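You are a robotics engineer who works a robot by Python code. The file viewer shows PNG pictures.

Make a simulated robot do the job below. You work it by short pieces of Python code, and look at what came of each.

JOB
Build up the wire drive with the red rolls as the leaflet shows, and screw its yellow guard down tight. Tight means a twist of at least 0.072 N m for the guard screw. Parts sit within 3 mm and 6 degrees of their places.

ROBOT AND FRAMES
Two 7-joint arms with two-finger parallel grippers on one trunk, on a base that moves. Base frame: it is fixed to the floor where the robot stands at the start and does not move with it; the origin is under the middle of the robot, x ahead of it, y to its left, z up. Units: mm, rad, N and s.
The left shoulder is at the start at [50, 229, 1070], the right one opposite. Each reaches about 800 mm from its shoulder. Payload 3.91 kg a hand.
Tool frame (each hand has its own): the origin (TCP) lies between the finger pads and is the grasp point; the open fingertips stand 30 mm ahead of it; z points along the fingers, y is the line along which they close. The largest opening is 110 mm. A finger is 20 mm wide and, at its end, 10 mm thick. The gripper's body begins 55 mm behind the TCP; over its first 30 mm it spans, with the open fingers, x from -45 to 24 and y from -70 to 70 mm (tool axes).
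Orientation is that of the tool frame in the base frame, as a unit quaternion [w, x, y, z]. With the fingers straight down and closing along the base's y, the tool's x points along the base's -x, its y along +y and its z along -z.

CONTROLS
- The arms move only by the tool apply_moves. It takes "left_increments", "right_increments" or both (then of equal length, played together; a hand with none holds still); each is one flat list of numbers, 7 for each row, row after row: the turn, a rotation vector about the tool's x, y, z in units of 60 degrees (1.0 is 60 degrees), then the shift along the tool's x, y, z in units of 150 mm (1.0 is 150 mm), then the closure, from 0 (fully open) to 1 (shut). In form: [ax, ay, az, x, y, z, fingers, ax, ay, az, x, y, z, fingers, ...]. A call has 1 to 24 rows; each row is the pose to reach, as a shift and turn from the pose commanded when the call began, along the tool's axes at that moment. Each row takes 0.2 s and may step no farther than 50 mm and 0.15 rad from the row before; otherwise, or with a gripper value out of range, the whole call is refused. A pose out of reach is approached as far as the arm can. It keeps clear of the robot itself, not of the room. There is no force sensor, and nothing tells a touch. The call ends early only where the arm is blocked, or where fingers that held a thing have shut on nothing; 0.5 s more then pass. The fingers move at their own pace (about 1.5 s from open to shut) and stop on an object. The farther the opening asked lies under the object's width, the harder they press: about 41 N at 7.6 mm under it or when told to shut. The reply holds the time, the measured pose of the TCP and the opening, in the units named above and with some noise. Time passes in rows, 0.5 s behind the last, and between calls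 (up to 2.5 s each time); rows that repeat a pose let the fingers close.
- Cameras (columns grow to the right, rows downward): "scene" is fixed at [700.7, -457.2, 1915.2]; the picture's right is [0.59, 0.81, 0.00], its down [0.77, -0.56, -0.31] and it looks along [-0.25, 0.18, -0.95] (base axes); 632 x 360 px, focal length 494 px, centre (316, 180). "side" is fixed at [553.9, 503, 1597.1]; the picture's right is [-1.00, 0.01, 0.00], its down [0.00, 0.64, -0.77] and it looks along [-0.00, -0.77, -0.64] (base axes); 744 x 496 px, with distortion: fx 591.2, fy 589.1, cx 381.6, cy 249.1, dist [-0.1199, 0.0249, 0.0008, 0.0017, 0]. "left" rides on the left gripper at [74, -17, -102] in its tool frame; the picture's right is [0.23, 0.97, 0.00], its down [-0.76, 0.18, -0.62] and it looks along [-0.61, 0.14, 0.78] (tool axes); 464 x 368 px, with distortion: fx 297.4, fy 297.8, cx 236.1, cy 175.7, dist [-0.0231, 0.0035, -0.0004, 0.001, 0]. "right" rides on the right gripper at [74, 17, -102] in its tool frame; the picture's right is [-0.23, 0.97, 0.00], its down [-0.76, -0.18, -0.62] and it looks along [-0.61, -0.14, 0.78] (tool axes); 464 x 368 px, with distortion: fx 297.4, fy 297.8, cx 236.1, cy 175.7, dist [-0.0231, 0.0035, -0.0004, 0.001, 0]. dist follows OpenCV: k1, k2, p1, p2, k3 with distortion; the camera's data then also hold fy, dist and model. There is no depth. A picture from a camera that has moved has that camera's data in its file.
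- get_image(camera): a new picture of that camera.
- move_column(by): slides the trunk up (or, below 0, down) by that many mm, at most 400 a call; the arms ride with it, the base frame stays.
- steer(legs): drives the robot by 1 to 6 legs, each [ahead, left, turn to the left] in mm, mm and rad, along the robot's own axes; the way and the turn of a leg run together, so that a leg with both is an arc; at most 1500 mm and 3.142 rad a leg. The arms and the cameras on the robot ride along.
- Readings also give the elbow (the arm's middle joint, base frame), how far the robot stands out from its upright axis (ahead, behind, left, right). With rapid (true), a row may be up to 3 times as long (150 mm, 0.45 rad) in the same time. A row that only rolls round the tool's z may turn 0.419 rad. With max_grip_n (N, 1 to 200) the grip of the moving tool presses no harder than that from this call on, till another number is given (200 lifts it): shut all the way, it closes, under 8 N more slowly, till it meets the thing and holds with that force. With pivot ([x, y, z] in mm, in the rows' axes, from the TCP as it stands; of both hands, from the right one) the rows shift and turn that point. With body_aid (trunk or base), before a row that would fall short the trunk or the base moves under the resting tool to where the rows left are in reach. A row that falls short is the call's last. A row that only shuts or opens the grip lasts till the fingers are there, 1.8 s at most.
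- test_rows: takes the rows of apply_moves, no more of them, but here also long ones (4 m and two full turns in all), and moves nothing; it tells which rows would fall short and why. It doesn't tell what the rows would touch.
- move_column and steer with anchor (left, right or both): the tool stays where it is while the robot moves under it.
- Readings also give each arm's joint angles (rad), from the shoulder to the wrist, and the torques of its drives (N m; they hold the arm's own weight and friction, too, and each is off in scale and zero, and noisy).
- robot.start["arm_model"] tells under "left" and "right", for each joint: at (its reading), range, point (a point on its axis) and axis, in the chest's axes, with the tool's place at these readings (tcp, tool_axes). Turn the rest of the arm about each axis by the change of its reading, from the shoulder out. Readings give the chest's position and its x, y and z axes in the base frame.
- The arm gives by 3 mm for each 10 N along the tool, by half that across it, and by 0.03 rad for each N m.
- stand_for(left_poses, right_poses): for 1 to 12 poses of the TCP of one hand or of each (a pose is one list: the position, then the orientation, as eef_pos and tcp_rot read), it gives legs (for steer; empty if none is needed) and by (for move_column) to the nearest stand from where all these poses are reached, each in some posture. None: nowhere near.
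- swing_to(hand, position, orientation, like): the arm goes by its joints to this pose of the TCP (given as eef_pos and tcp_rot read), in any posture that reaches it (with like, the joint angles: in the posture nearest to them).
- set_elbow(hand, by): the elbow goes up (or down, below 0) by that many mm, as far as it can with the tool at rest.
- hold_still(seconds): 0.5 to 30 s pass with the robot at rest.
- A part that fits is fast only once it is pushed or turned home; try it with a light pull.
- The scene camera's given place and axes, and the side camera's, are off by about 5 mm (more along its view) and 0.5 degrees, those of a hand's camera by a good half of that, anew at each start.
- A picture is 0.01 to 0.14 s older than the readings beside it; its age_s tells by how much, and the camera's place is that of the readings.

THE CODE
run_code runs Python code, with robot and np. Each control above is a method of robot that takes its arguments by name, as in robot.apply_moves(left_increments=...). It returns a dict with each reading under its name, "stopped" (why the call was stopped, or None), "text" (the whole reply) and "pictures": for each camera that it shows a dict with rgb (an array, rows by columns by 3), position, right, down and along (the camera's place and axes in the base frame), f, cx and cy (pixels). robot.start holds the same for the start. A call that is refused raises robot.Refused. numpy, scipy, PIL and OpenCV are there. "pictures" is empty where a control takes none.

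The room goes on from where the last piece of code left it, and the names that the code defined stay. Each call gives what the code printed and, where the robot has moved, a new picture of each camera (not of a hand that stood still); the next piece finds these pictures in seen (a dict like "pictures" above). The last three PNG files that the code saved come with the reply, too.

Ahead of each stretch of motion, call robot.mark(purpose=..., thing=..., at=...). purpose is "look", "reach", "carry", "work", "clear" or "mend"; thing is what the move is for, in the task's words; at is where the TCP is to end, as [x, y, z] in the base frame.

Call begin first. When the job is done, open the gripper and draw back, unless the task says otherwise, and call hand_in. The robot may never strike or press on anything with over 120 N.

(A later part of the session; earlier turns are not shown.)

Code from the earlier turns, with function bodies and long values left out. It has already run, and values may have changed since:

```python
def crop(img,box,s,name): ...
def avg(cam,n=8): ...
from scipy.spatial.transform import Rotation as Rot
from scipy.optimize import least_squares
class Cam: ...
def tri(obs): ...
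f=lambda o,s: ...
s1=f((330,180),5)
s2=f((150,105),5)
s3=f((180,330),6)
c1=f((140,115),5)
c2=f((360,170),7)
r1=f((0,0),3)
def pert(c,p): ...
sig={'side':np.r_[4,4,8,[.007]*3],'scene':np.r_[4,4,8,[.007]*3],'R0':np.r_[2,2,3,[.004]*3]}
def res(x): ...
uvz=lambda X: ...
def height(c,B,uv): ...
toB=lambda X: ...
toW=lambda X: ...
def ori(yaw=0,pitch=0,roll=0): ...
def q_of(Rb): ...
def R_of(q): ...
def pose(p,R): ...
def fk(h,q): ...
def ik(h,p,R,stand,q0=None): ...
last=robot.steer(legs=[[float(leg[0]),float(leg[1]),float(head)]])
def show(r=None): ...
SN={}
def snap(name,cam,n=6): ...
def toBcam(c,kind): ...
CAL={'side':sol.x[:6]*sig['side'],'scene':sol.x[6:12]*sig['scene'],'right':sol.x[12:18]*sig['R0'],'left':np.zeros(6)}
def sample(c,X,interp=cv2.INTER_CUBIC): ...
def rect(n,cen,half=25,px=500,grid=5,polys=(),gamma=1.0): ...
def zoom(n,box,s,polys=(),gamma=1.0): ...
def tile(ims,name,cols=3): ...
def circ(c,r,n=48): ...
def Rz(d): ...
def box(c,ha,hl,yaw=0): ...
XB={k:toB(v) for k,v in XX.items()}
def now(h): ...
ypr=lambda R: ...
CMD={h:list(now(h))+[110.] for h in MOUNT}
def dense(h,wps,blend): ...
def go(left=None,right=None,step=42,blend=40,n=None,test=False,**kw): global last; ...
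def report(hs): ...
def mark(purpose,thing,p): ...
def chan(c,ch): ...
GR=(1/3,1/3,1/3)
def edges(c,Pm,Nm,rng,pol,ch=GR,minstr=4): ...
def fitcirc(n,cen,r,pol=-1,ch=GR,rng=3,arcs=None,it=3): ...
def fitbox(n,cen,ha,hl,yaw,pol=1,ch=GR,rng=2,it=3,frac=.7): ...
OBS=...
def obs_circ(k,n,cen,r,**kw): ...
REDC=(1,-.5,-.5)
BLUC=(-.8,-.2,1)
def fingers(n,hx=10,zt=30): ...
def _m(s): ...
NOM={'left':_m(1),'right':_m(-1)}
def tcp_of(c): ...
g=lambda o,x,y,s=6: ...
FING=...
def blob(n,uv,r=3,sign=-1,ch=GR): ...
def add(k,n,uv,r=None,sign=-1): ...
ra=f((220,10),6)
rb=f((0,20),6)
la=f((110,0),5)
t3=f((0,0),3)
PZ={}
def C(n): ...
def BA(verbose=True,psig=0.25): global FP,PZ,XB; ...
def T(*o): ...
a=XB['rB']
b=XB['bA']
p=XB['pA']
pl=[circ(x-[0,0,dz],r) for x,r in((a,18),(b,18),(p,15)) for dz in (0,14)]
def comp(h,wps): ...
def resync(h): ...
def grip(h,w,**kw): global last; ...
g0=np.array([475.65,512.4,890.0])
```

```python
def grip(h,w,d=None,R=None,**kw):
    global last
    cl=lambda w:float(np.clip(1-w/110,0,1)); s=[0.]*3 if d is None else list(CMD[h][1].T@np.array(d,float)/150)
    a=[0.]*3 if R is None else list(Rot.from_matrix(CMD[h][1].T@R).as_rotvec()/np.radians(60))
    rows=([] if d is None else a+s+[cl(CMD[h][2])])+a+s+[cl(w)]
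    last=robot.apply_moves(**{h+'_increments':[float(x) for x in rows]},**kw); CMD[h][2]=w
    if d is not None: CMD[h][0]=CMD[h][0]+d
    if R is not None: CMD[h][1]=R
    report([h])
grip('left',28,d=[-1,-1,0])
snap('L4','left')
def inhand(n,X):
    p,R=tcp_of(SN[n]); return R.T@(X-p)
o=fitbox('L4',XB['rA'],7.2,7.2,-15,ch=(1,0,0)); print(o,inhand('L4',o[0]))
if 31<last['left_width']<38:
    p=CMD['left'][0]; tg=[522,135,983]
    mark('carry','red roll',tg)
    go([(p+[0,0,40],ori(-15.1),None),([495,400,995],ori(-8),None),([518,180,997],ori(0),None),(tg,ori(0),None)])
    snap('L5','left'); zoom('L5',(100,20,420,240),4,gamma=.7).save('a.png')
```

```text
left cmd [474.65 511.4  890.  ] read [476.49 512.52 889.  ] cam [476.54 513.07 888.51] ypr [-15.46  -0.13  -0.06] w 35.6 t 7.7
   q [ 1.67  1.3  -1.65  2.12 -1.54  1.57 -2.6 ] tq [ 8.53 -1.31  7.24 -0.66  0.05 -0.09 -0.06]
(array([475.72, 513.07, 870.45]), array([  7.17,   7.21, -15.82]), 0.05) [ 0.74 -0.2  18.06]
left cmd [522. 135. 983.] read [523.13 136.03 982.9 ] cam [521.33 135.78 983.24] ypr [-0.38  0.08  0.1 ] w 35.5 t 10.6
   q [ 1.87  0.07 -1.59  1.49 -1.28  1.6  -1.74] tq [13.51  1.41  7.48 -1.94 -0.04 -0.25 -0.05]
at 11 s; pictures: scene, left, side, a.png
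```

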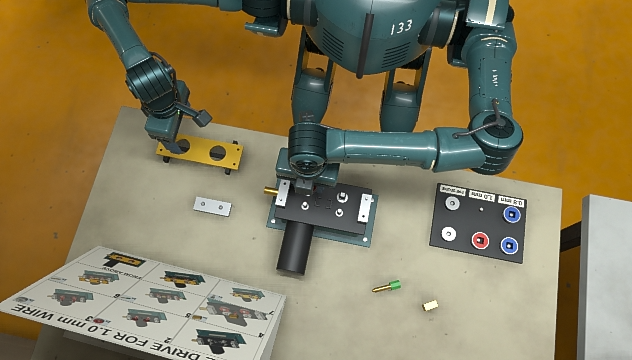

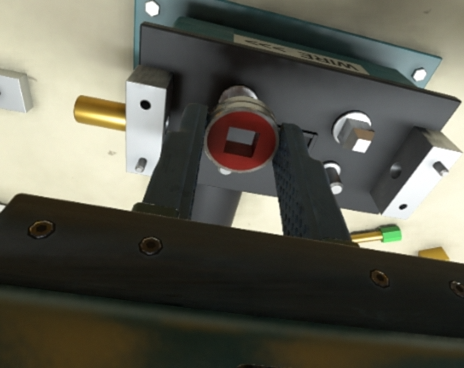

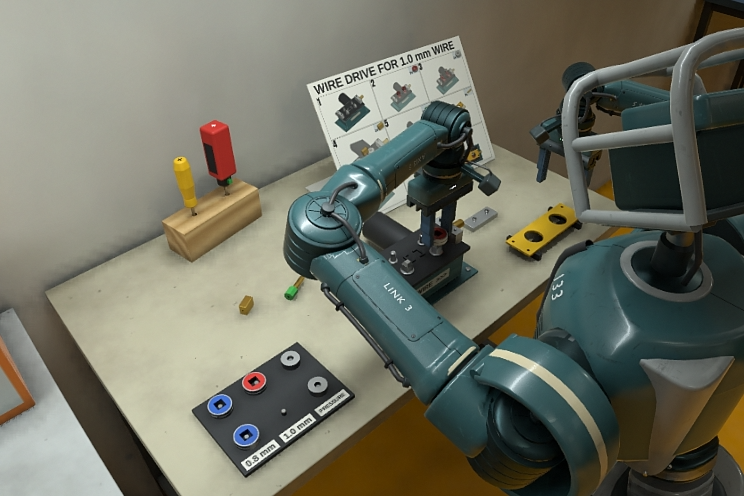

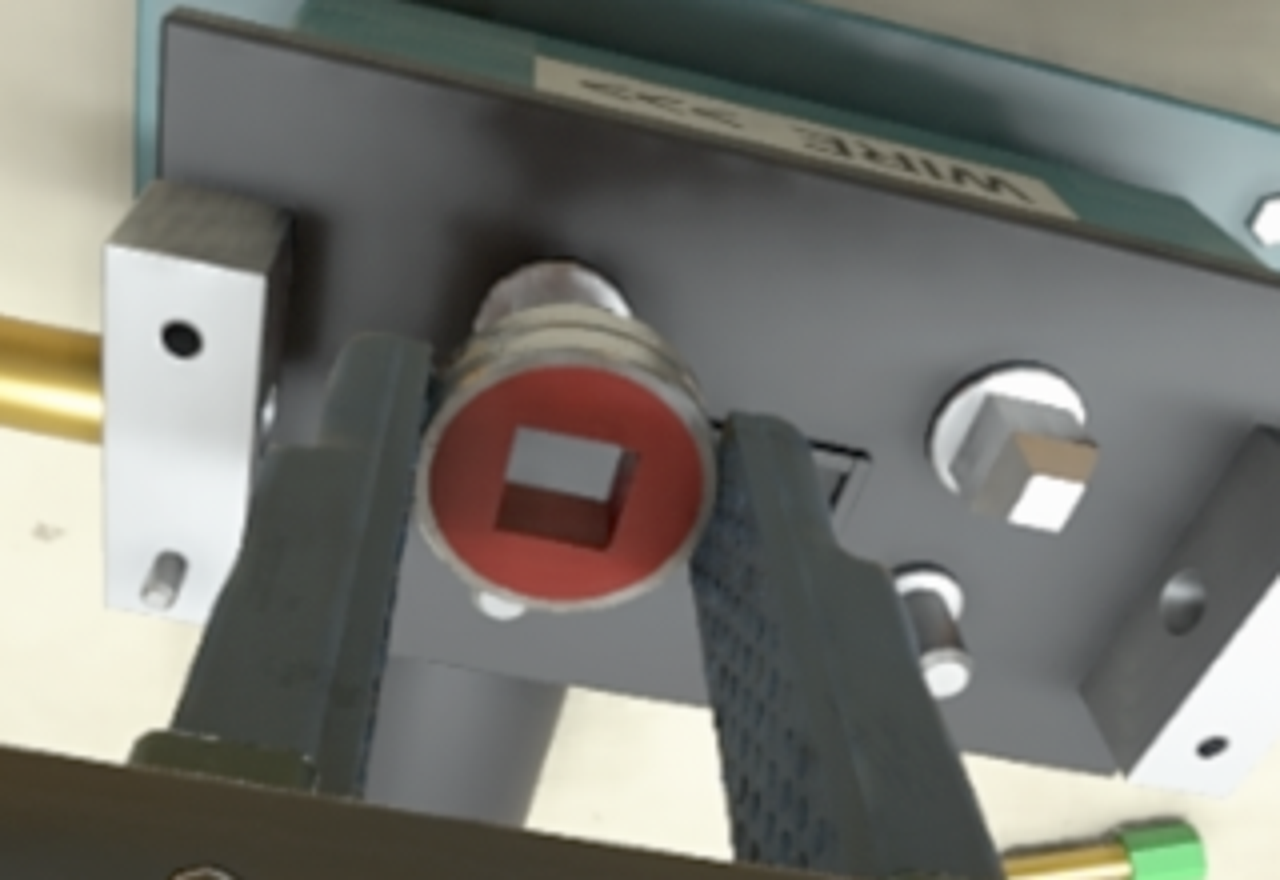

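```python
def C(n): return pert(SN[n],CAL[SN[n].kind]+PZ.get(n,0))
def TCP(n): return tcp_of(pert(SN[n],PZ.get(n,np.zeros(6))))
def inhand(n,X):
    p,R=TCP(n); return R.T@(X-p)
z5=f((100,20),4)
add('outhole','L5',z5(181,339),8); add('inhole','L5',z5(1212,746),6); add('pin1','L5',z5(944,679))
o=fitbox('L5',XB['sq1'],4.2,4.2,0,pol=-1,rng=1.6); print(o); add('sq1','L5',C('L5').proj(o[0]))
o=fitbox('R1',XB['sq2'],4.2,4.2,0,pol=-1,rng=1.6); add('sq2','R1',C('R1').proj(o[0]))
add('plFR','R1',ra(163,463)); add('plFR','side0',s1(700,333)); add('plFR','scene0',c1(723,290)); add('plFR','R0',r1(286,388)); add('plFR','L5',z5(164,22))
add('plFL','R1',ra(1260,238)); add('plFL','side0',s1(326,583)); add('plFL','scene0',c1(1160,372)); add('plFL','R0',r1(680,583))
add('k6','L5',z5(48,531),5); add('k6','R1',ra(106,892),3.5); add('k6','scene0',c1(570,617),2.5)
add('oFL','L5',z5(266,274)); add('oFL','R1',ra(298,601)); add('oFR','L5',z5(105,245)); add('oFR','R1',ra(187,622))
for k,n in (('pA','L3'),): obs_circ(k,n,XB[k],15)
obs_circ('bA','L3',XB['bA'],16.3,ch=BLUC)
BA(psig=.5)
for k in ('sq1','sq2','pin1','pin2','inhole','outhole','plFR','plFL','oFL','oFR','rA','rB','pA','pB','k1'): print(k,XB[k])
p,R=TCP('L5'); print(p,ypr(R))
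o=fitbox('L5',p+R@[.7,-.2,18.1],7.2,7.2,0,ch=REDC); print(o,inhand('L5',o[0])); print(fitcirc('L5',o[0],16.3,ch=REDC))
print(fitbox('L5',XB['sq1'],4.2,4.2,0,pol=-1,rng=1.6))
print(fitcirc('L5',[522,206.5,924.5],11,arcs=[(150,290)],rng=1.5),fitcirc('L5',[522,135,924.5],11,arcs=[(120,240)],rng=1.5))
s=XB['sq1']; pl=[box([s[0],s[1],z],h,h) for z,h in ((924.5,7),(934,7),(s[2],4.2))]+[circ([s[0],s[1],924.5],11),circ([s[0],s[1]-72,924.5],11)]
tile([zoom('L5',(320,100,390,170),9,pl),zoom('L5',(205,75,275,145),9,pl)],'a.png')
```

```text
(array([522.06, 207.08, 941.29]), array([ 4.08,  4.11, -0.14]), 0.04)
pA L3 [472.1  446.19 870.03] 15.09 0.04
bA L3 [471.42 575.41 870.7 ] 16.37 0.06
side [ 0.83 -0.08  0.54 -1.8  -0.83  0.7 ]
scene [ 2.65  0.3   2.31 -7.13  2.89 -3.62]
left [-2.05 -0.63  0.39 -1.87 -4.16  0.24]
right [-0.66 -1.3  -0.05 -0.89 -3.83 -1.48]
fingers [ 9.62 29.82  0.81 -0.02] 0.6301374055874476
L1 rms 0.09 [] [ 0.03 -0.06  0.14 -0.03  0.46 -0.02]
L2 rms 0.13 [] [ 0.26 -0.03  0.15 -0.01 -0.39  1.05]
L3 rms 0.04 [] [-0.4   0.   -0.28  0.06 -0.77  0.24]
L5 rms 0.10 [] [-0.08  0.07  0.51 -0.53  0.03 -0.99]
R0 rms 0.24 [] [ 0.3   0.09 -0.65 -0.72  0.11  1.52]
R1 rms 0.13 [] [-0.26  0.03  0.28 -0.06 -0.96 -1.51]
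R2 rms 0.09 [] [-0.08 -0.12 -0.23  0.55  0.18 -0.  ]
scene0 rms 0.13 [] 
side0 rms 0.12 [] 
sq1 [522.29 206.58 941.35]
sq2 [522.13 134.83 941.73]
pin1 [556.73 206.64 940.97]
pin2 [556.93 134.72 940.59]
inhole [559.18 255.38 943.4 ]
outhole [522.94  85.91 943.67]
plFR [492.23  76.56 918.78]
plFL [492.22 264.09 919.77]
oFL [510.75  96.05 945.77]
oFR [512.42  76.19 943.14]
rA [476.03 512.66 869.94]
rB [542.56 513.21 870.29]
pA [472.31 445.42 869.63]
pB [541.64 445.22 869.81]
k1 [420.64  61.09 850.06]
[521.76 135.8  982.92] [-0.33  0.12  0.07]
(array([521.12, 135.56, 964.82]), array([ 7.29,  7.26, -0.04]), 0.07) [ 0.68 -0.26 18.1 ]
(array([521.2 , 135.65, 964.82]), np.float64(16.22), 0.07)
(array([522.36, 206.67, 941.35]), array([ 4.06,  4.08, -0.05]), 0.04)
(array([521.56, 205.65, 924.5 ]), np.float64(11.31), 0.04) (array([521.65, 134.26, 924.5 ]), np.float64(11.68), 0.11)
at 11 s; pictures: a.png
```

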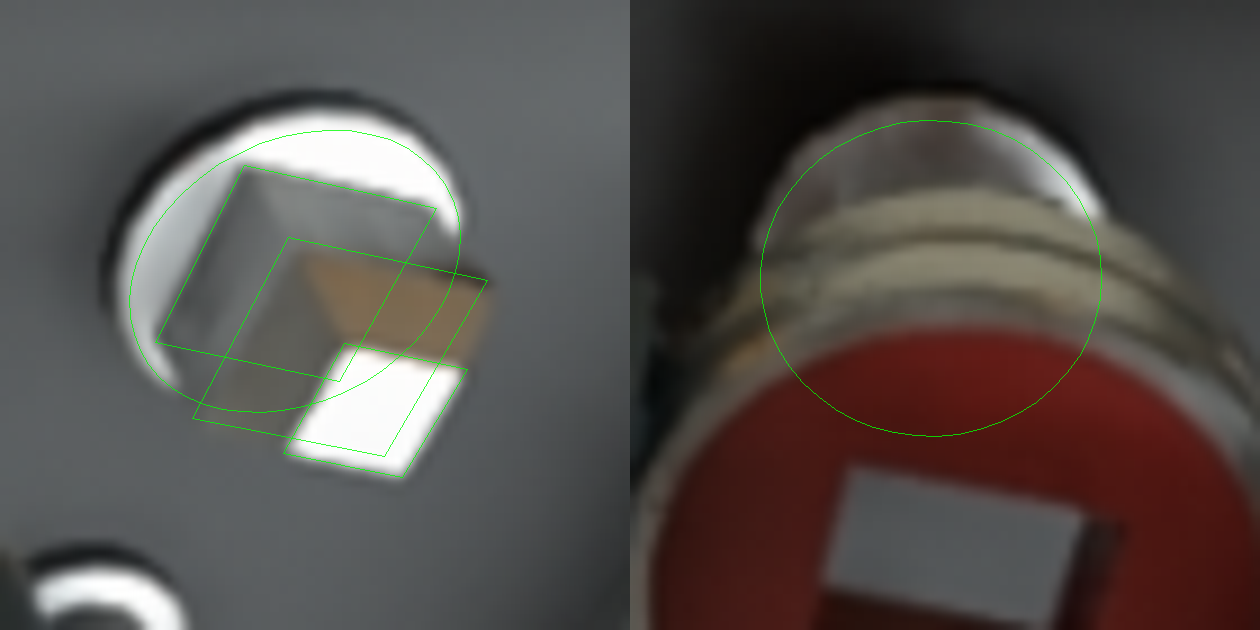

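```python
del OBS['oFL'],OBS['oFR']
def sync(h,n):
    p,R=TCP(n); CMD[h][0]=p; CMD[h][1]=R
sync('left','L5'); R=CMD['left'][1]; xy=CMD['left'][0][:2]+[1.05,-.9]
mark('carry','red roll',[*xy,953])
go([([*xy,973],R,None),([*xy,953],R,None)],step=8,blend=3)
snap('L6','left')
s=XB['sq2']; p,R=TCP('L6')
o=fitbox('L6',p+R@[.7,-.2,18.1],7.2,7.2,0,ch=REDC); print(o,inhand('L6',o[0])); o=fitcirc('L6',o[0],16.3,ch=REDC); print(o,inhand('L6',o[0]))
zoom('L6',(100,20,464,250),4,[box(s,4.1,4.1),box(XB['sq1'],4.1,4.1),circ(XB['outhole'],2.5)],gamma=.7).save('a.png')
```

```text
left cmd [522.81 134.9  953.  ] read [520.85 134.6  954.8 ] cam [521.74 134.54 955.66] ypr [-0.54  0.   -0.13] w 35.5 t 11.9
   q [ 1.82  0.08 -1.62  1.51 -1.32  1.55 -1.73] tq [12.43  1.52  5.67 -2.17 -0.33  0.46 -0.13]
(array([521.97, 134.38, 937.57]), array([ 7.59,  7.36, -0.34]), 0.11) [-0.23 -0.11 18.1 ]
(array([521.16, 134.34, 937.57]), np.float64(16.22), 0.06) [ 0.59 -0.17 18.1 ]
at 12 s; pictures: scene, left, side, a.png
```

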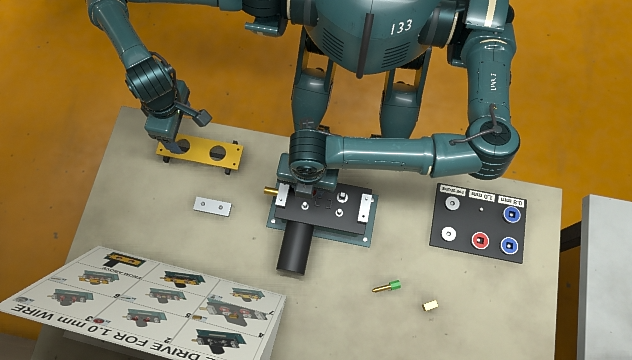

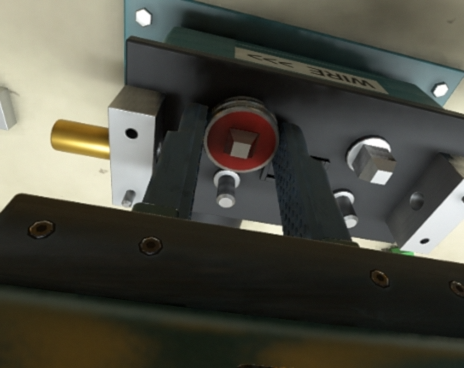

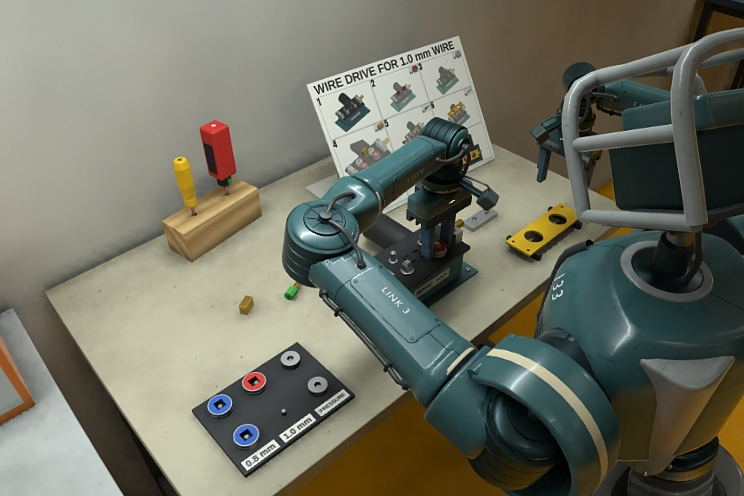

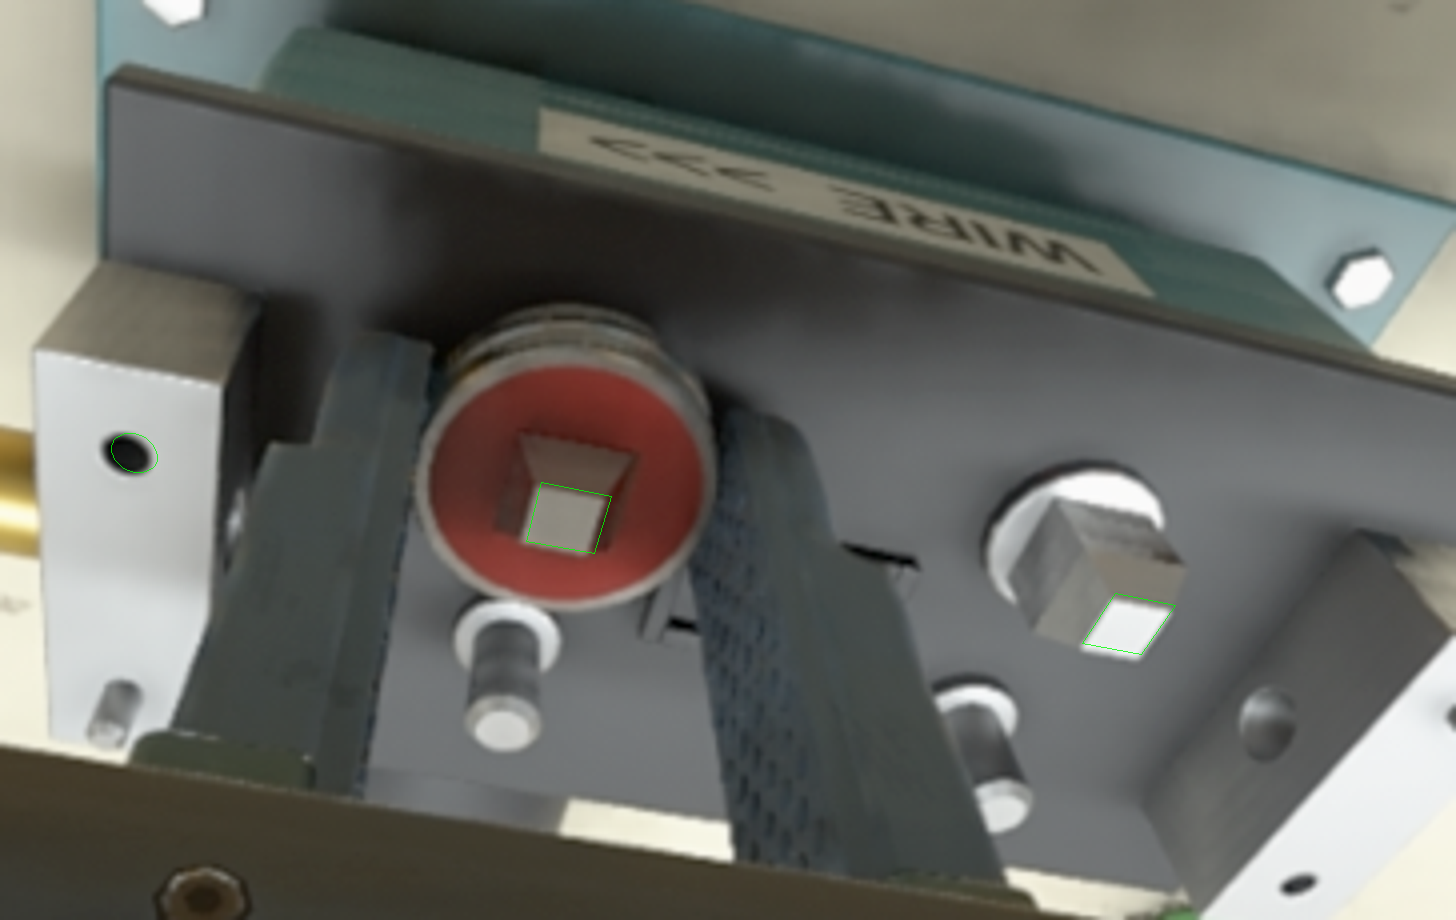

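```python
def feats(n,ks):
    for k in ks:
        if k[:2]=='sq': o=fitbox(n,XB[k],4.1,4.1,0,pol=-1,rng=1.8)
        elif k[:3]=='pin': o=fitcirc(n,XB[k],3.8,rng=1.5)
        elif k[-4:]=='hole': o=fitcirc(n,XB[k],2.4,pol=1,rng=1.8)
        elif k[:4]=='bolt': add(k,n,C(n).proj(XB[k]),9*297/np.linalg.norm(C(n).pos-XB[k]),1); continue
        elif k[0]=='k': add(k,n,C(n).proj(XB[k]),max(3,5*297/np.linalg.norm(C(n).pos-XB[k]))); continue
        add(k,n,C(n).proj(o[0])); print('  ',k,o[0]-XB[k],o[1:])
def loc(n,ks=None,psig=.6):
    if ks: feats(n,ks)
    ks=[k for k in OBS if n in OBS[k] and k in XB]; X=np.array([XB[k] for k in ks]); uv=np.array([OBS[k][n] for k in ks]); ps=np.r_[[psig]*3,[psig/300]*3]
    so=least_squares(lambda x:np.r_[x,(pert(SN[n],CAL[SN[n].kind]+x*ps).proj(X)-uv).ravel()/.3],np.zeros(6),loss='soft_l1',f_scale=2); PZ[n]=so.x*ps
    p,R=TCP(n); print(n,'tcp',p,ypr(R),'res',np.abs(so.fun[6:]).max()*.3); return p,R
loc('L6',['sq1','sq2','pin2','outhole','inhole'])
mark('work','red roll',[*xy,949])
go([(CMD['left'][0]+[-.3,-.3,-4],None,None)])
snap('L7','left'); p,R=loc('L7',['sq1','sq2','pin2','outhole','inhole'])
o=fitcirc('L7',p+R@[.7,-.2,18.1],16.3,ch=REDC); print(o,inhand('L7',o[0]))
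```

```text
sq1 [0.9  0.13 0.  ] (array([4.03, 4.07, 0.5 ]), 0.02)
   sq2 [ 0.5  -0.66  0.  ] (array([ 4.04,  4.01, -0.89]), 0.03)
   pin2 [ 1.27 -0.51  0.  ] (np.float64(3.64), 0.05)
   outhole [ 0.39 -0.86  0.  ] (np.float64(2.66), 0.05)
   inhole [1.26 0.15 0.  ] (np.float64(2.45), 0.05)
L6 tcp [521.64 135.21 954.9 ] [-0.39 -0.06 -0.15] res 0.536392320769238
left cmd [522.51 134.6  949.  ] read [520.71 134.6  954.8 ] cam [521.57 135.51 955.28] ypr [-0.4   0.3  -0.03] w 35.5 t 12.3
   q [ 1.82  0.08 -1.62  1.52 -1.32  1.55 -1.73] tq [ 8.47  0.4   2.61 -0.83 -0.02  0.23 -0.02]
   sq1 [0.49 0.93 0.  ] (array([4.05, 4.07, 0.58]), 0.02)
   sq2 [0.17 0.27 0.  ] (array([ 4.02,  4.  , -0.5 ]), 0.04)
   pin2 [0.96 0.52 0.  ] (np.float64(3.64), 0.05)
   outhole [0.09 0.27 0.  ] (np.float64(2.65), 0.05)
   inhole [0.91 1.22 0.  ] (np.float64(2.47), 0.05)
L7 tcp [521.63 135.2  954.75] [-0.34  0.24 -0.13] res 0.6436569085298062
(array([521.14, 134.98, 936.64]), np.float64(16.23), 0.07) [ 0.57 -0.18 18.1 ]
at 12 s; pictures: scene, side
```

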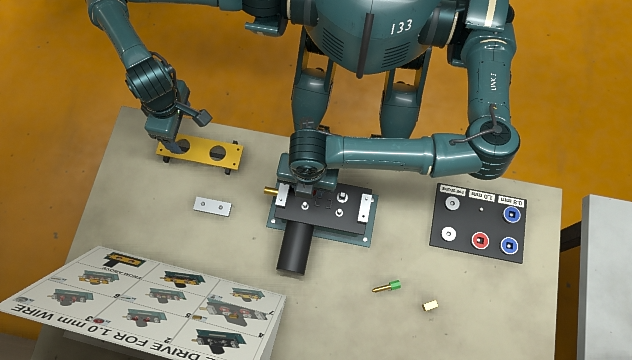

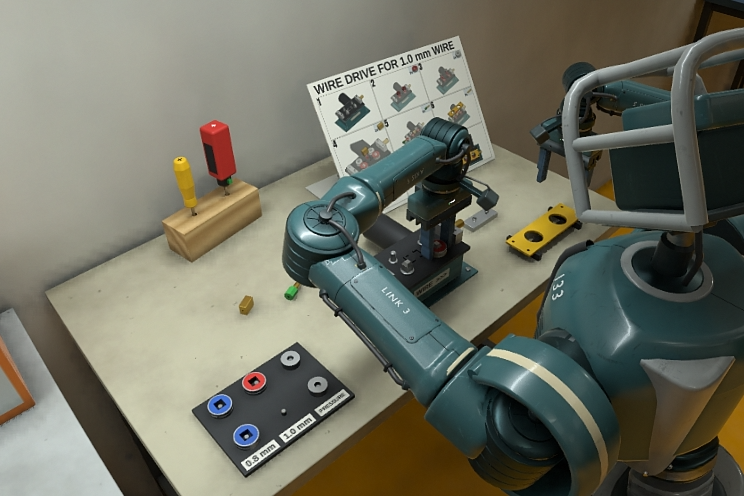

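```python
BA(verbose=False,psig=.5)
for k in ('sq1','sq2','pin1','pin2','inhole','outhole','rB','pA','pB','k1'): print(k,XB[k])
mark('clear','red roll',[522,135,995])
grip('left',43,d=[0,0,5.5])
p=CMD['left'][0]; g0=np.array([XB['rB'][0]-1.5,XB['rB'][1]-.7,890.3])
mark('reach','red roll',g0)
go([([p[0],p[1],998],None,43),([535,400,998],ori(-2),47),(g0+[0,0,55],ori(-2.5),47),(g0,None,47)],blend=25)
snap('L8','left'); o=fitbox('L8',XB['rB'],7.2,7.2,-2,ch=(1,0,0)); print(o,inhand('L8',o[0]))
```

```text
side [ 0.87 -0.18  0.46 -1.73 -0.87  0.59]
scene [ 2.61  0.23  2.31 -7.17  2.89 -3.53]
left [-2.   -0.51  0.48 -1.02 -4.36 -0.44]
right [-0.65 -1.38 -0.07 -1.36 -3.87 -1.38]
fingers [ 9.62 29.82  0.8  -0.02] 0.6199310736760424
sq1 [522.31 206.56 941.71]
sq2 [522.15 134.7  941.8 ]
pin1 [556.78 206.59 941.19]
pin2 [556.99 134.72 941.19]
inhole [559.29 255.3  943.61]
outhole [522.99  85.84 943.72]
rB [542.6  513.15 870.33]
pA [472.39 445.37 869.75]
pB [541.69 445.14 869.93]
k1 [420.7   61.05 850.21]
left cmd [522.51 134.6  954.5 ] read [521.03 135.39 954.2 ] cam [520.72 135.66 954.68] ypr [-0.47  0.21  0.04] w 42.7 t 13.0
   q [ 1.82  0.08 -1.62  1.52 -1.32  1.55 -1.73] tq [13.52  1.64  7.26 -1.65  0.   -0.1  -0.05]
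left cmd [541.1  512.45 890.3 ] read [540.15 515.22 889.4 ] cam [539.55 514.03 889.77] ypr [-2.54 -0.14 -0.15] w 45.8 t 16.0
   q [ 1.7   1.13 -1.7   1.86 -1.52  1.55 -2.47] tq [11.17 -0.82  7.58 -0.4   0.03 -0.12  0.  ]
(array([541.75, 512.89, 870.33]), array([ 7.2 ,  7.2 , -1.96]), 0.05) [-2.3  -0.99 19.43]
at 16 s; pictures: scene, left, side
```

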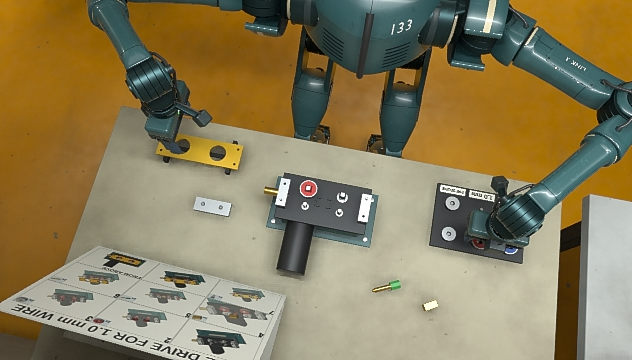

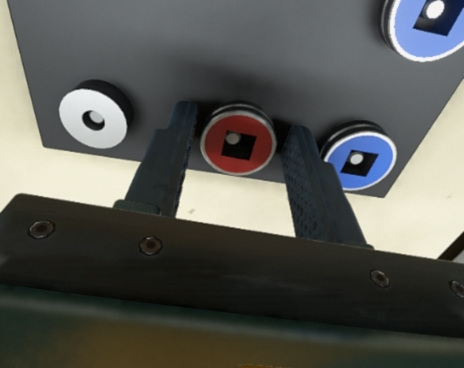

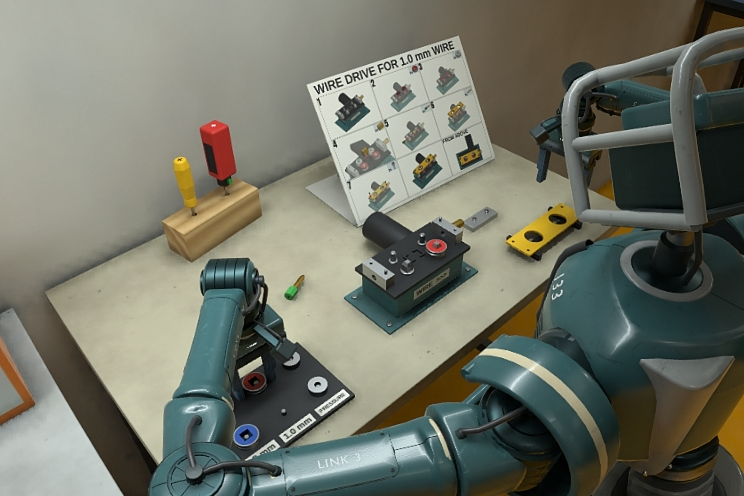

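```python
obs_circ('rB','L8',XB['rB'],16.3,ch=REDC); obs_circ('pB','L8',XB['pB'],15); obs_circ('bB','L8',XB['bB'],16.3,ch=BLUC,arcs=[(-20,240)]); loc('L8')
grip('left',28,d=[2.2,-1.1,-.3])
snap('L9','left'); obs_circ('pB','L9',XB['pB'],15); obs_circ('bB','L9',XB['bB'],16.3,ch=BLUC,arcs=[(-20,240)]); loc('L9')
o=fitbox('L9',XB['rB'],7.2,7.2,-2,ch=(1,0,0)); ih=inhand('L9',o[0]); print(o,ih)
if 31<last['left_width']<38:
    p=CMD['left'][0]; tg=[523.5+ih[0],206-ih[1],980]
    mark('carry','red roll',tg)
    go([(p+[0,0,40],None,None),([535,420,995],ori(-1),None),([525,235,999],ori(.3),None),(tg,ori(.3),None)])
    snap('L10','left'); p,R=loc('L10',['pin2','inhole'])
    o=fitbox('L10',p+R@ih,7.2,7.2,0,ch=REDC); print(o,inhand('L10',o[0])); print(fitcirc('L10',o[0],16.3,ch=REDC))
    zoom('L10',(0,0,464,250),3,gamma=.8).save('a.png')
```

```text
rB L8 [541.75 512.92 870.33] 16.27 0.04
pB L8 [540.84 445.11 869.93] 15.06 0.04
bB L8 [540.67 574.51 870.2 ] 16.36 0.06
L8 tcp [540.04 514.25 890.29] [-2.51 -0.1  -0.12] res 0.14036936081106433
left cmd [543.3  511.35 890.  ] read [543.04 511.57 889.3 ] cam [541.73 512.25 889.45] ypr [-2.64 -0.08 -0.16] w 35.8 t 16.7
   q [ 1.69  1.12 -1.7   1.85 -1.52  1.54 -2.47] tq [11.09 -1.3   7.41 -0.63  0.08 -0.09 -0.04]
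pB L9 [541.06 444.92 869.93] 15.14 0.04
bB L9 [541.12 574.98 870.2 ] 16.45 0.05
L9 tcp [542.22 512.48 889.44] [-2.59 -0.05 -0.17] res 0.10591308314135972
(array([542.62, 512.38, 870.33]), array([ 7.27,  7.24, -2.63]), 0.04) [-0.42 -0.02 19.11]
left cmd [523.08 206.02 980.  ] read [522.12 205.62 981.  ] cam [522.64 205.48 982.08] ypr [ 0.51  0.02 -0.14] w 35.8 t 19.1
   q [ 1.87  0.29 -1.6   1.68 -1.28  1.59 -1.76] tq [13.55  0.96  7.82 -1.91  0.03 -0.21 -0.06]
   pin2 [-0.46 -0.86  0.  ] (np.float64(4.9), 0.09)
   inhole [2.04 0.65 0.  ] (np.float64(3.24), 0.16)
L10 tcp [522.97 205.88 980.73] [ 0.94  0.01 -0.44] res 0.8791616844763155
(array([523.39, 205.68, 961.62]), array([7.42, 7.36, 1.13]), 0.04) [-0.42 -0.06 19.11]
(array([523.43, 205.77, 961.62]), np.float64(16.4), 0.08)
at 19 s; pictures: scene, left, side, a.png
```

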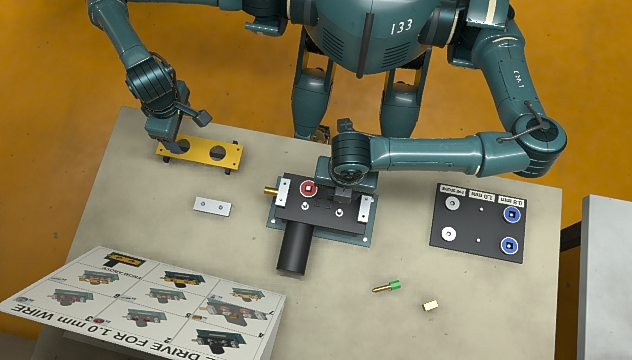

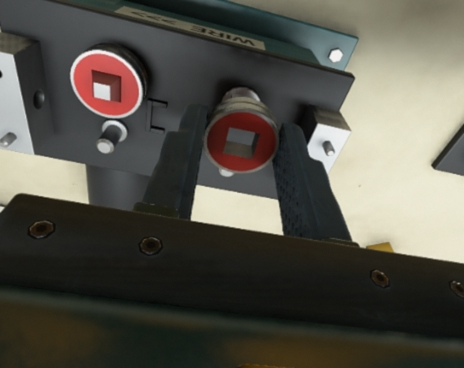

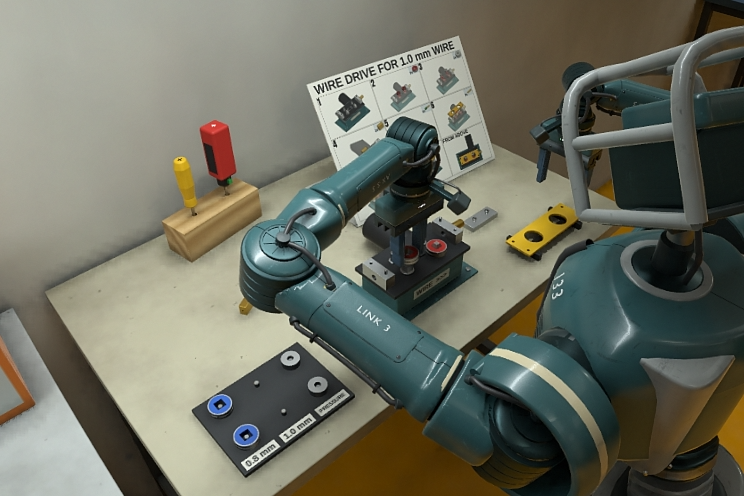

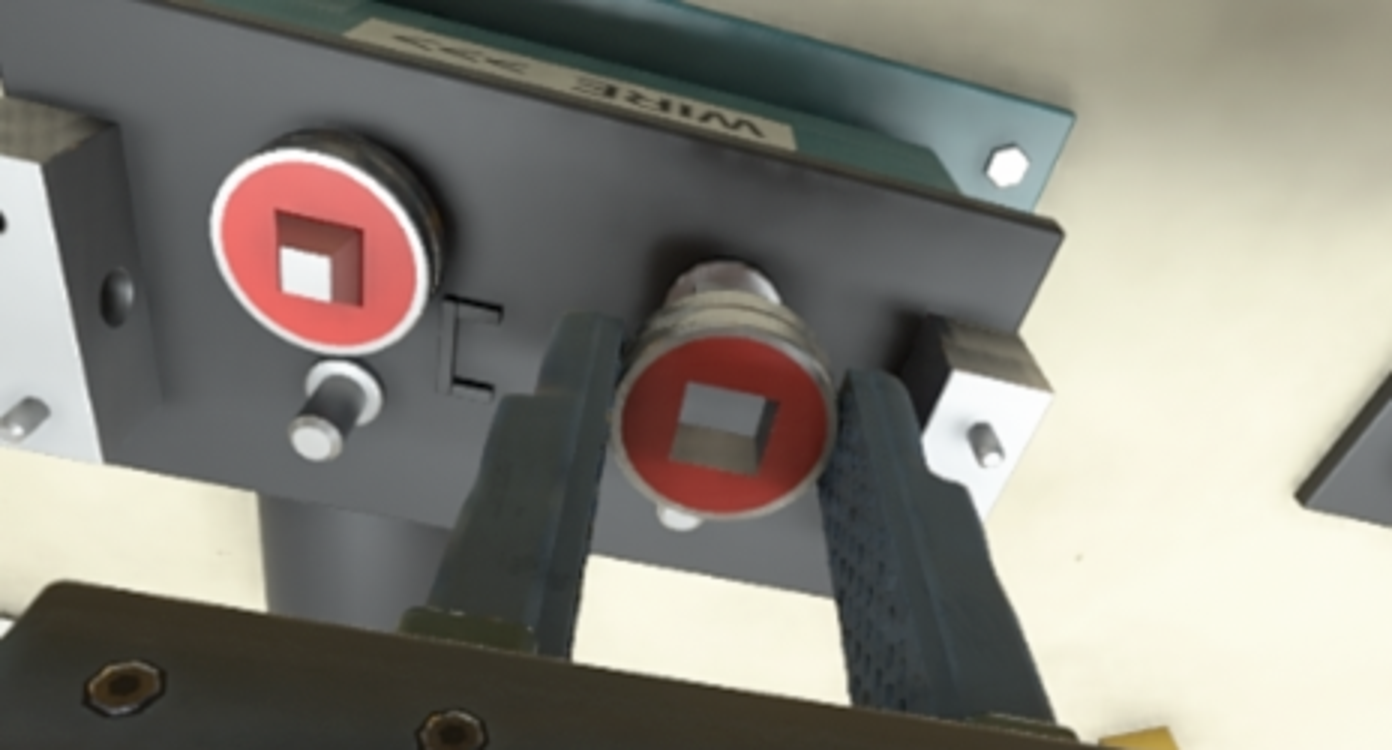

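```python
del OBS['inhole']['L10']; PZ.pop('L10')
add('pin2','L10',t3(314,441)); add('k2','L10',t3(1080,557),3); add('plFL','L10',t3(1064,235)); add('baseFL','L10',t3(1075,118))
p,R=loc('L10',['sq2','boltFL'])
o=fitbox('L10',p+R@ih,7.2,7.2,0,ch=REDC); print(o)
print('roll1',fitcirc('L10',[522.15,134.7,936.5],16.3,ch=REDC))
d=XB['sq1'][:2]-o[0][:2]; print(d)
assert np.abs(d).max()<2.5
Rn=Rz(-o[1][2])@CMD['left'][1]; xy=CMD['left'][0][:2]+d; dz=p[2]-CMD['left'][0][2]
zs=936.5+ih[2]-dz
mark('carry','red roll',[*xy,zs])
go([([*xy,zs+18],Rn,None),([*xy,zs-4],Rn,None)],step=8,blend=3)
snap('L11','left'); p,R=loc('L11',['sq1','sq2','boltFL'])
o=fitcirc('L11',p+R@ih,16.3,ch=REDC); print(o,inhand('L11',o[0]))
```

```text
sq2 [ 0.77 -1.21  0.  ] (array([ 4.02,  3.98, -0.69]), 0.01)
L10 tcp [522.25 206.36 981.73] [ 0.64 -0.06 -0.07] res 0.8666420295788484
(array([522.67, 206.29, 962.62]), array([7.41, 7.36, 0.72]), 0.05)
roll1 (array([521.7 , 135.12, 936.5 ]), np.float64(16.38), 0.04)
[-0.36  0.27]
left cmd [522.72 206.29 949.88] read [522.29 206.83 954.2 ] cam [521.44 206.29 955.3 ] ypr [-0.42  0.1  -0.09] w 35.8 t 20.5
   q [ 1.82  0.3  -1.63  1.71 -1.33  1.55 -1.76] tq [ 9.03 -0.78  4.28 -1.37  0.02 -0.39 -0.11]
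   sq1 [ 0.06 -0.49  0.  ] (array([ 4.02,  4.01, -0.88]), 0.03)
   sq2 [ 0.02 -0.84  0.  ] (array([ 4.01,  3.97, -0.78]), 0.05)
L11 tcp [521.76 206.84 954.71] [-0.39  0.11 -0.11] res 0.16121906393112795
(array([522.28, 206.85, 935.6 ]), np.float64(16.39), 0.08) [-0.49  0.05 19.11]
at 21 s; pictures: scene, left, side
```

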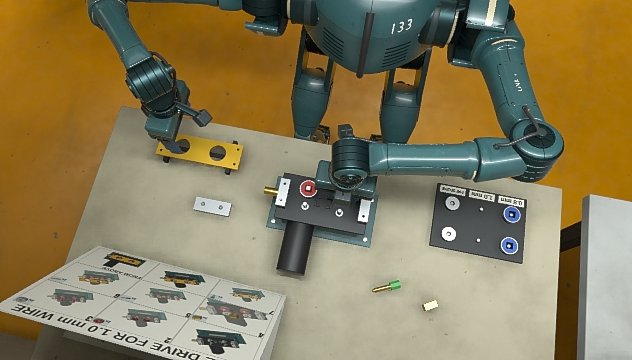

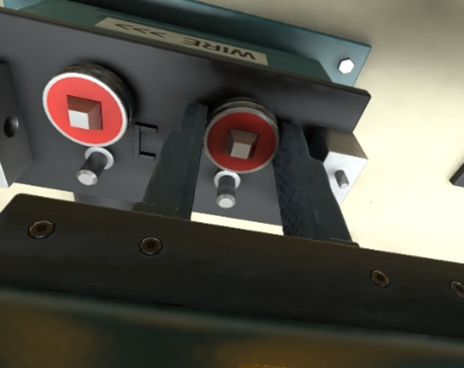

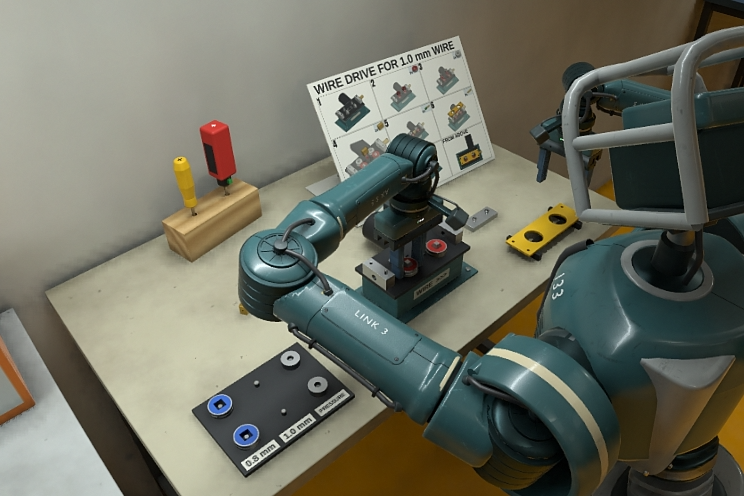

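```python
mark('clear','red roll',[522,206,995])
grip('left',43,d=[0,0,4.3])
p=CMD['left'][0]; g0=np.array([XB['pA'][0]+.7,XB['pA'][1]-1.5,891])
mark('reach','pressure roll',g0)
go([([p[0],p[1],1000],None,43),([490,360,998],ori(0),42),(g0+[0,0,55],ori(0),42),(g0,None,42)],blend=22)
snap('L12','left'); o=obs_circ('pA','L12',XB['pA'],15); print(inhand('L12',o[0]))
```

```text
left cmd [522.72 206.29 954.18] read [521.36 207.15 953.5 ] cam [521.32 208.02 954.13] ypr [-0.5   0.06 -0.17] w 42.9 t 21.2
   q [ 1.82  0.3  -1.63  1.71 -1.33  1.55 -1.76] tq [13.4   0.77  7.42 -1.42  0.04 -0.07 -0.04]
left cmd [473.09 443.87 891.  ] read [472.47 443.24 887.4 ] cam [472.44 443.48 889.23] ypr [-0.01 -0.12 -0.02] w 42.9 t 23.7
   q [ 1.72  1.11 -1.71  2.18 -1.52  1.53 -2.09] tq [10.27 -1.51  7.03 -0.55  0.11 -0.12  0.  ]
pA L12 [473.19 445.97 869.75] 15.17 0.04
[-0.8   2.5  19.49]
at 24 s; pictures: scene, left, side
```

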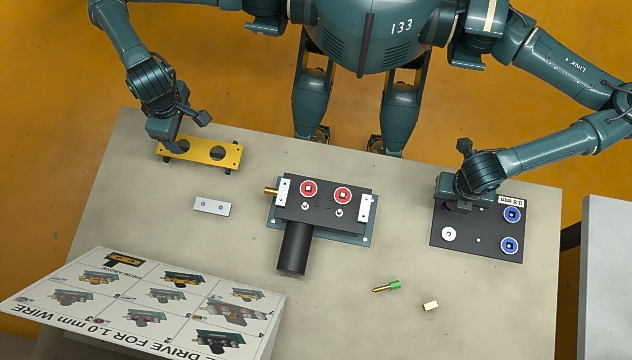

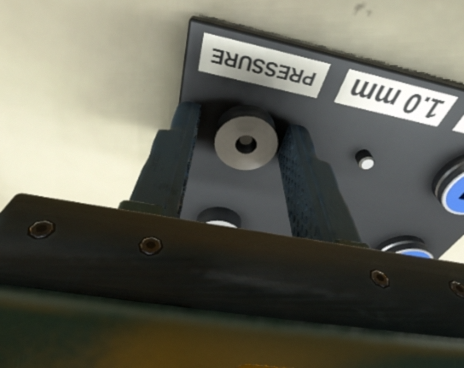

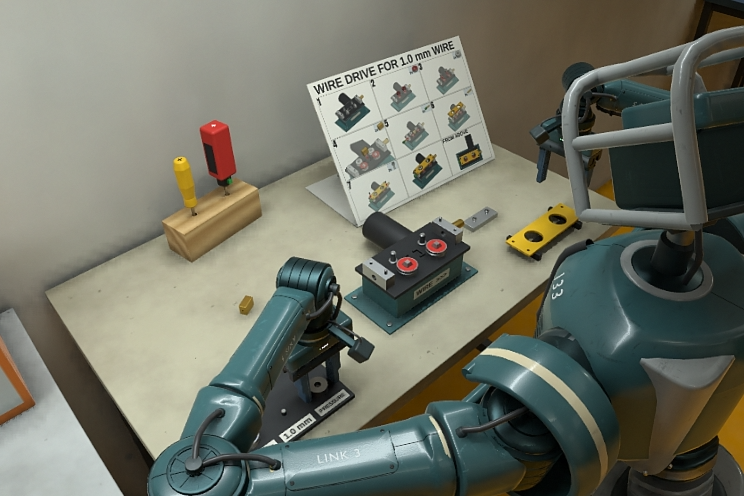

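```python
grip('left',22,d=[.3,2.3,2.2])
snap('L13','left'); o=fitcirc('L13',XB['pA'],15); ih=inhand('L13',o[0]); print(o,ih)
def held_circle(n,ih,r,rt,**kw):
    p,R=TCP(n); o=fitcirc(n,p+R@ih,r,**kw); c=C(n); X=c.pos+(o[0]-c.pos)*rt/o[1]; print('held',o,'scaled',X,inhand(n,X)); return o[0],X
if 26<last['left_width']<32:
    p=CMD['left'][0]; tg=[557.6+ih[0],134.5-ih[1],981]
    mark('carry','pressure roll',tg)
    go([(p+[0,0,45],None,None),([495,370,995],None,None),([550,165,999],None,None),(tg,None,None)])
    snap('L14','left'); zoom('L14',(0,0,464,250),3,gamma=.8).save('a.png')
```

```text
left cmd [473.39 446.17 893.2 ] read [473.82 446.75 890.8 ] cam [472.48 445.73 891.5 ] ypr [-0.05 -0.14 -0.07] w 28.6 t 24.9
   q [ 1.72  1.12 -1.71  2.17 -1.51  1.53 -2.1 ] tq [ 9.63 -0.81  7.01 -0.73  0.06 -0.12 -0.06]
(array([472.19, 445.83, 869.75]), np.float64(15.09), 0.07) [ 0.24  0.13 21.76]
left cmd [557.84 134.37 981.  ] read [555.57 133.33 978.6 ] cam [555.29 133.32 979.33] ypr [-0.01 -0.19 -0.08] w 28.6 t 27.5
   q [ 1.84  0.04 -1.61  1.34 -1.29  1.61 -1.85] tq [14.53  1.73  7.27 -1.74  0.02 -0.19  0.02]
at 28 s; pictures: scene, left, side, a.png
```

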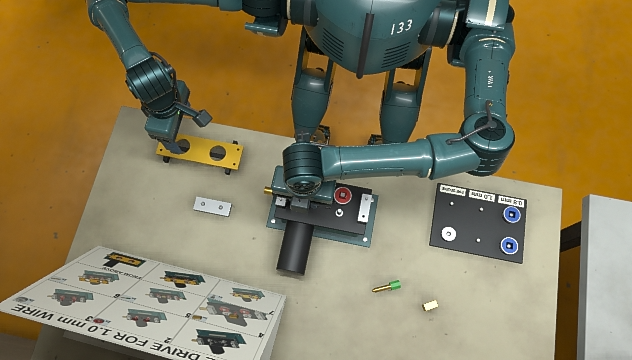

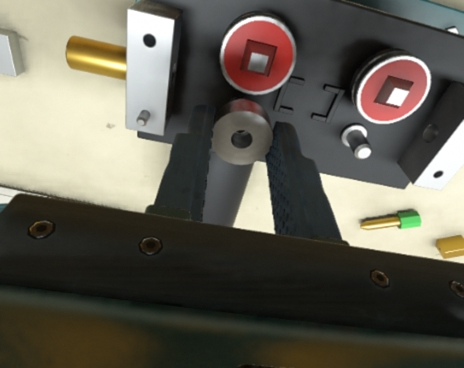

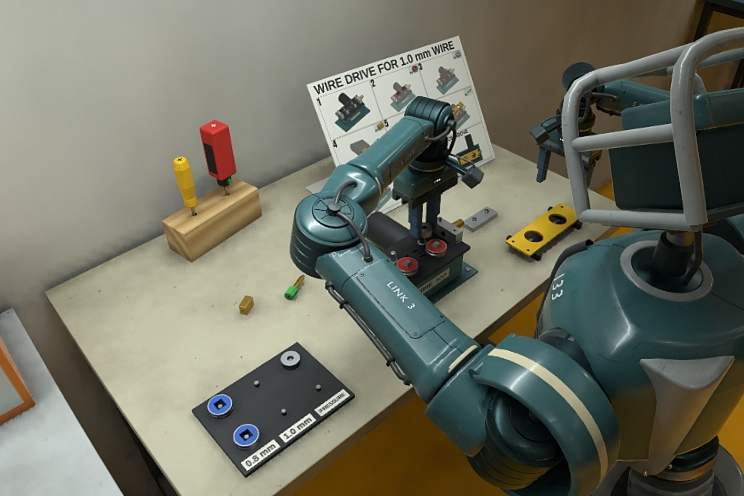

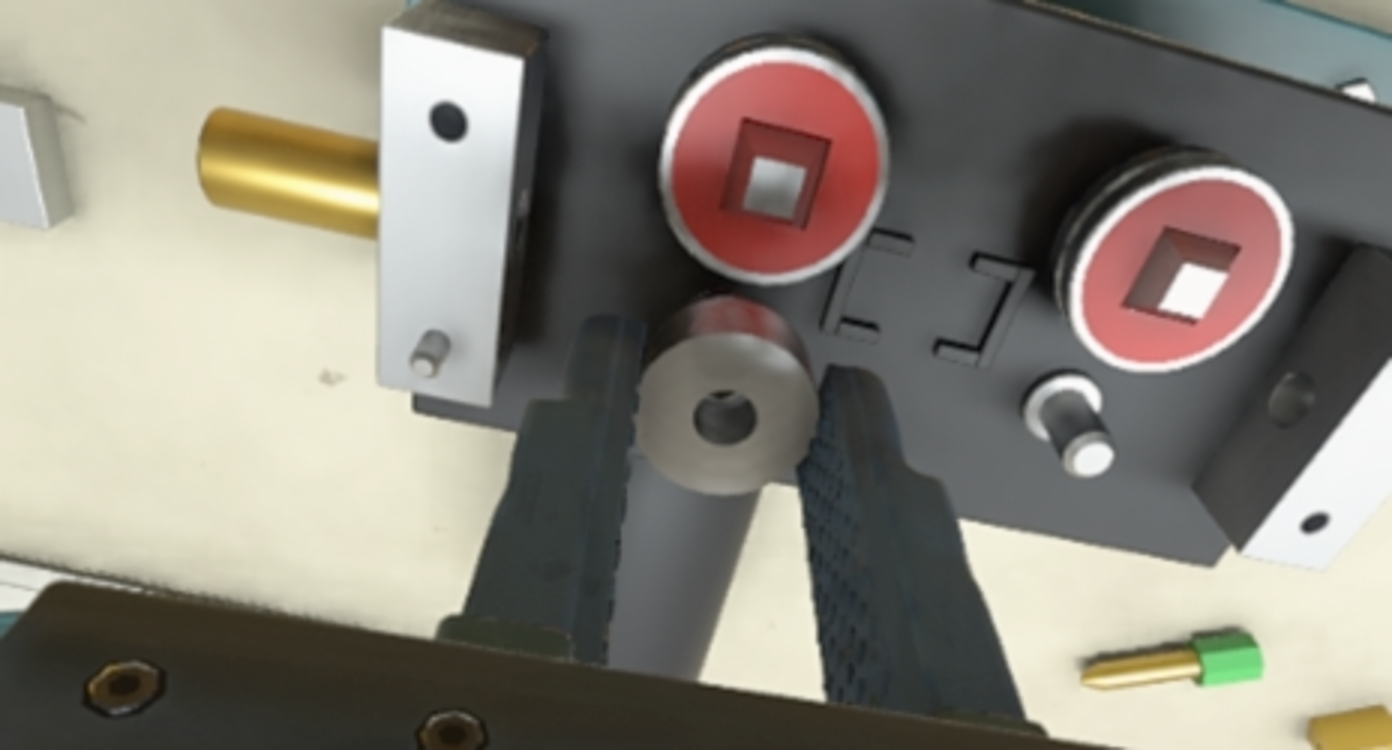

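```python
add('pin1','L14',t3(1091,459)); 
p,R=loc('L14',['sq1','outhole','inhole','k6'])
for n in ('L10','L11','L14'): obs_circ('roll2',n,[522.15,134.7,936.2],16.3,ch=REDC)
obs_circ('roll1','L14',[522.3,206.6,936.2],16.3,ch=REDC); obs_circ('roll1','L11',[522.3,206.6,936.2],16.3,ch=REDC)
add('dow2','L14',t3(423,369)); add('dow2','L5',z5(157,599)); add('dow2','L6',z5(105,739)); add('dow2','L10',t3(11,434))
del OBS['plFL']['L10'],OBS['baseFL']['L10']
BA(verbose=True,psig=.5)
for k in ('sq1','sq2','pin1','pin2','inhole','outhole','roll1','roll2','dow2','pB','k1'): print(k,XB[k])
print(TCP('L14')[0])
a,b=held_circle('L14',ih,15,15.05,arcs=[(-50,50),(130,230)],rng=1.5); a,b=held_circle('L14',ih,5.1,5.1,pol=1,rng=1.5)
s=XB['pin1']; s2_=XB['pin2']
pl=[circ([q[0],q[1],z],r) for q in (s,s2_) for z,r in ((924.2,5),(924.2,7.5),(939.5,5),(q[2],3.6))]
tile([zoom('L14',(330,115,385,170),10,pl),zoom('L6',(200,160,255,215),10,pl),zoom('L11',(65,140,120,195),10,pl)],'a.png')
```

```text
sq1 [ 0.56 -1.34  0.  ] (array([ 4.04,  4.06, -0.35]), 0.03)
   outhole [ 0.66 -1.33  0.  ] (np.float64(2.77), 0.02)
   inhole [ 0.5  -1.33  0.  ] (np.float64(2.57), 0.04)
L14 tcp [554.68 134.59 979.33] [-0.03 -0.22 -0.04] res 0.28218468767857985
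roll2 L10 [521.85 135.01 936.2 ] 16.41 0.04
roll2 L11 [521.63 135.18 936.2 ] 16.32 0.03
roll2 L14 [521.68 134.92 936.2 ] 16.35 0.05
roll1 L14 [522.23 206.59 936.2 ] 16.39 0.07
roll1 L11 [521.92 206.75 936.2 ] 16.31 0.08
side [ 0.78 -0.17  0.29 -1.67 -0.74  0.32]
scene [ 2.09  0.42  2.07 -7.05  3.15 -3.64]
left [-2.02 -0.48  0.64 -0.65 -4.08 -0.58]
right [-0.73 -1.39 -0.02 -1.38 -3.52 -1.28]
fingers [ 9.61 29.81  0.76 -0.01] 0.666512286869164
L1 rms 0.08 [] [-0.02  0.06  0.12 -0.42  0.23  0.11]
L10 rms 0.18 [] [ 0.56 -0.26 -0.09  0.45  1.84  0.34]
L11 rms 0.06 [] [ 0.21  0.02  0.46 -0.33 -0.02 -0.14]
L12 rms 0.07 [] [-0.27 -0.57 -0.04  0.81 -0.41 -0.07]
L14 rms 0.06 [] [ 0.99 -0.18 -0.14  0.27  0.64  0.75]
L2 rms 0.14 [] [ 0.19  0.04  0.16 -0.11 -0.6   1.11]
L3 rms 0.04 [] [-0.51  0.07 -0.33 -0.04 -0.91  0.06]
L5 rms 0.09 [] [-0.38  0.3   0.26 -0.78 -0.27 -0.41]
L6 rms 0.11 [] [ 0.27 -0.19  0.22  0.33  0.61 -1.27]
L7 rms 0.11 [] [-0.55 -0.07  0.08  0.67 -0.81 -0.68]
L8 rms 0.05 [] [ 0.02  0.51 -0.17 -0.76  0.08  0.33]
L9 rms 0.05 [] [ 0.    0.23  0.24 -0.35  0.05 -0.44]
R0 rms 0.24 [] [ 0.14  0.07 -0.88 -0.62 -0.31  1.34]
R1 rms 0.13 [] [-0.47  0.08  0.2  -0.16 -1.19 -1.41]
R2 rms 0.09 [] [-0.02 -0.04 -0.22  0.3   0.32  0.09]
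scene0 rms 0.14 [] 
side0 rms 0.13 [] 
sq1 [522.44 206.31 941.62]
sq2 [522.23 134.44 941.85]
pin1 [557.03 206.35 940.96]
pin2 [556.9  134.46 941.2 ]
inhole [559.41 255.1  943.47]
outhole [523.16  85.59 943.62]
roll1 [522.51 206.67 935.49]
roll2 [521.96 134.72 935.8 ]
dow2 [560.21  85.12 951.15]
pB [541.62 444.99 869.69]
k1 [420.79  60.8  850.04]
[554.79 134.3  979.32]
held (array([554.49, 134.43, 957.56]), np.float64(15.07), 0.05) scaled [554.39 134.4  957.72] [ 0.32  0.11 21.59]
held (array([554.46, 134.37, 957.56]), np.float64(5.13), 0.04) scaled [554.04 134.26 958.28] [ 0.68 -0.03 21.04]
at 28 s; pictures: a.png
```

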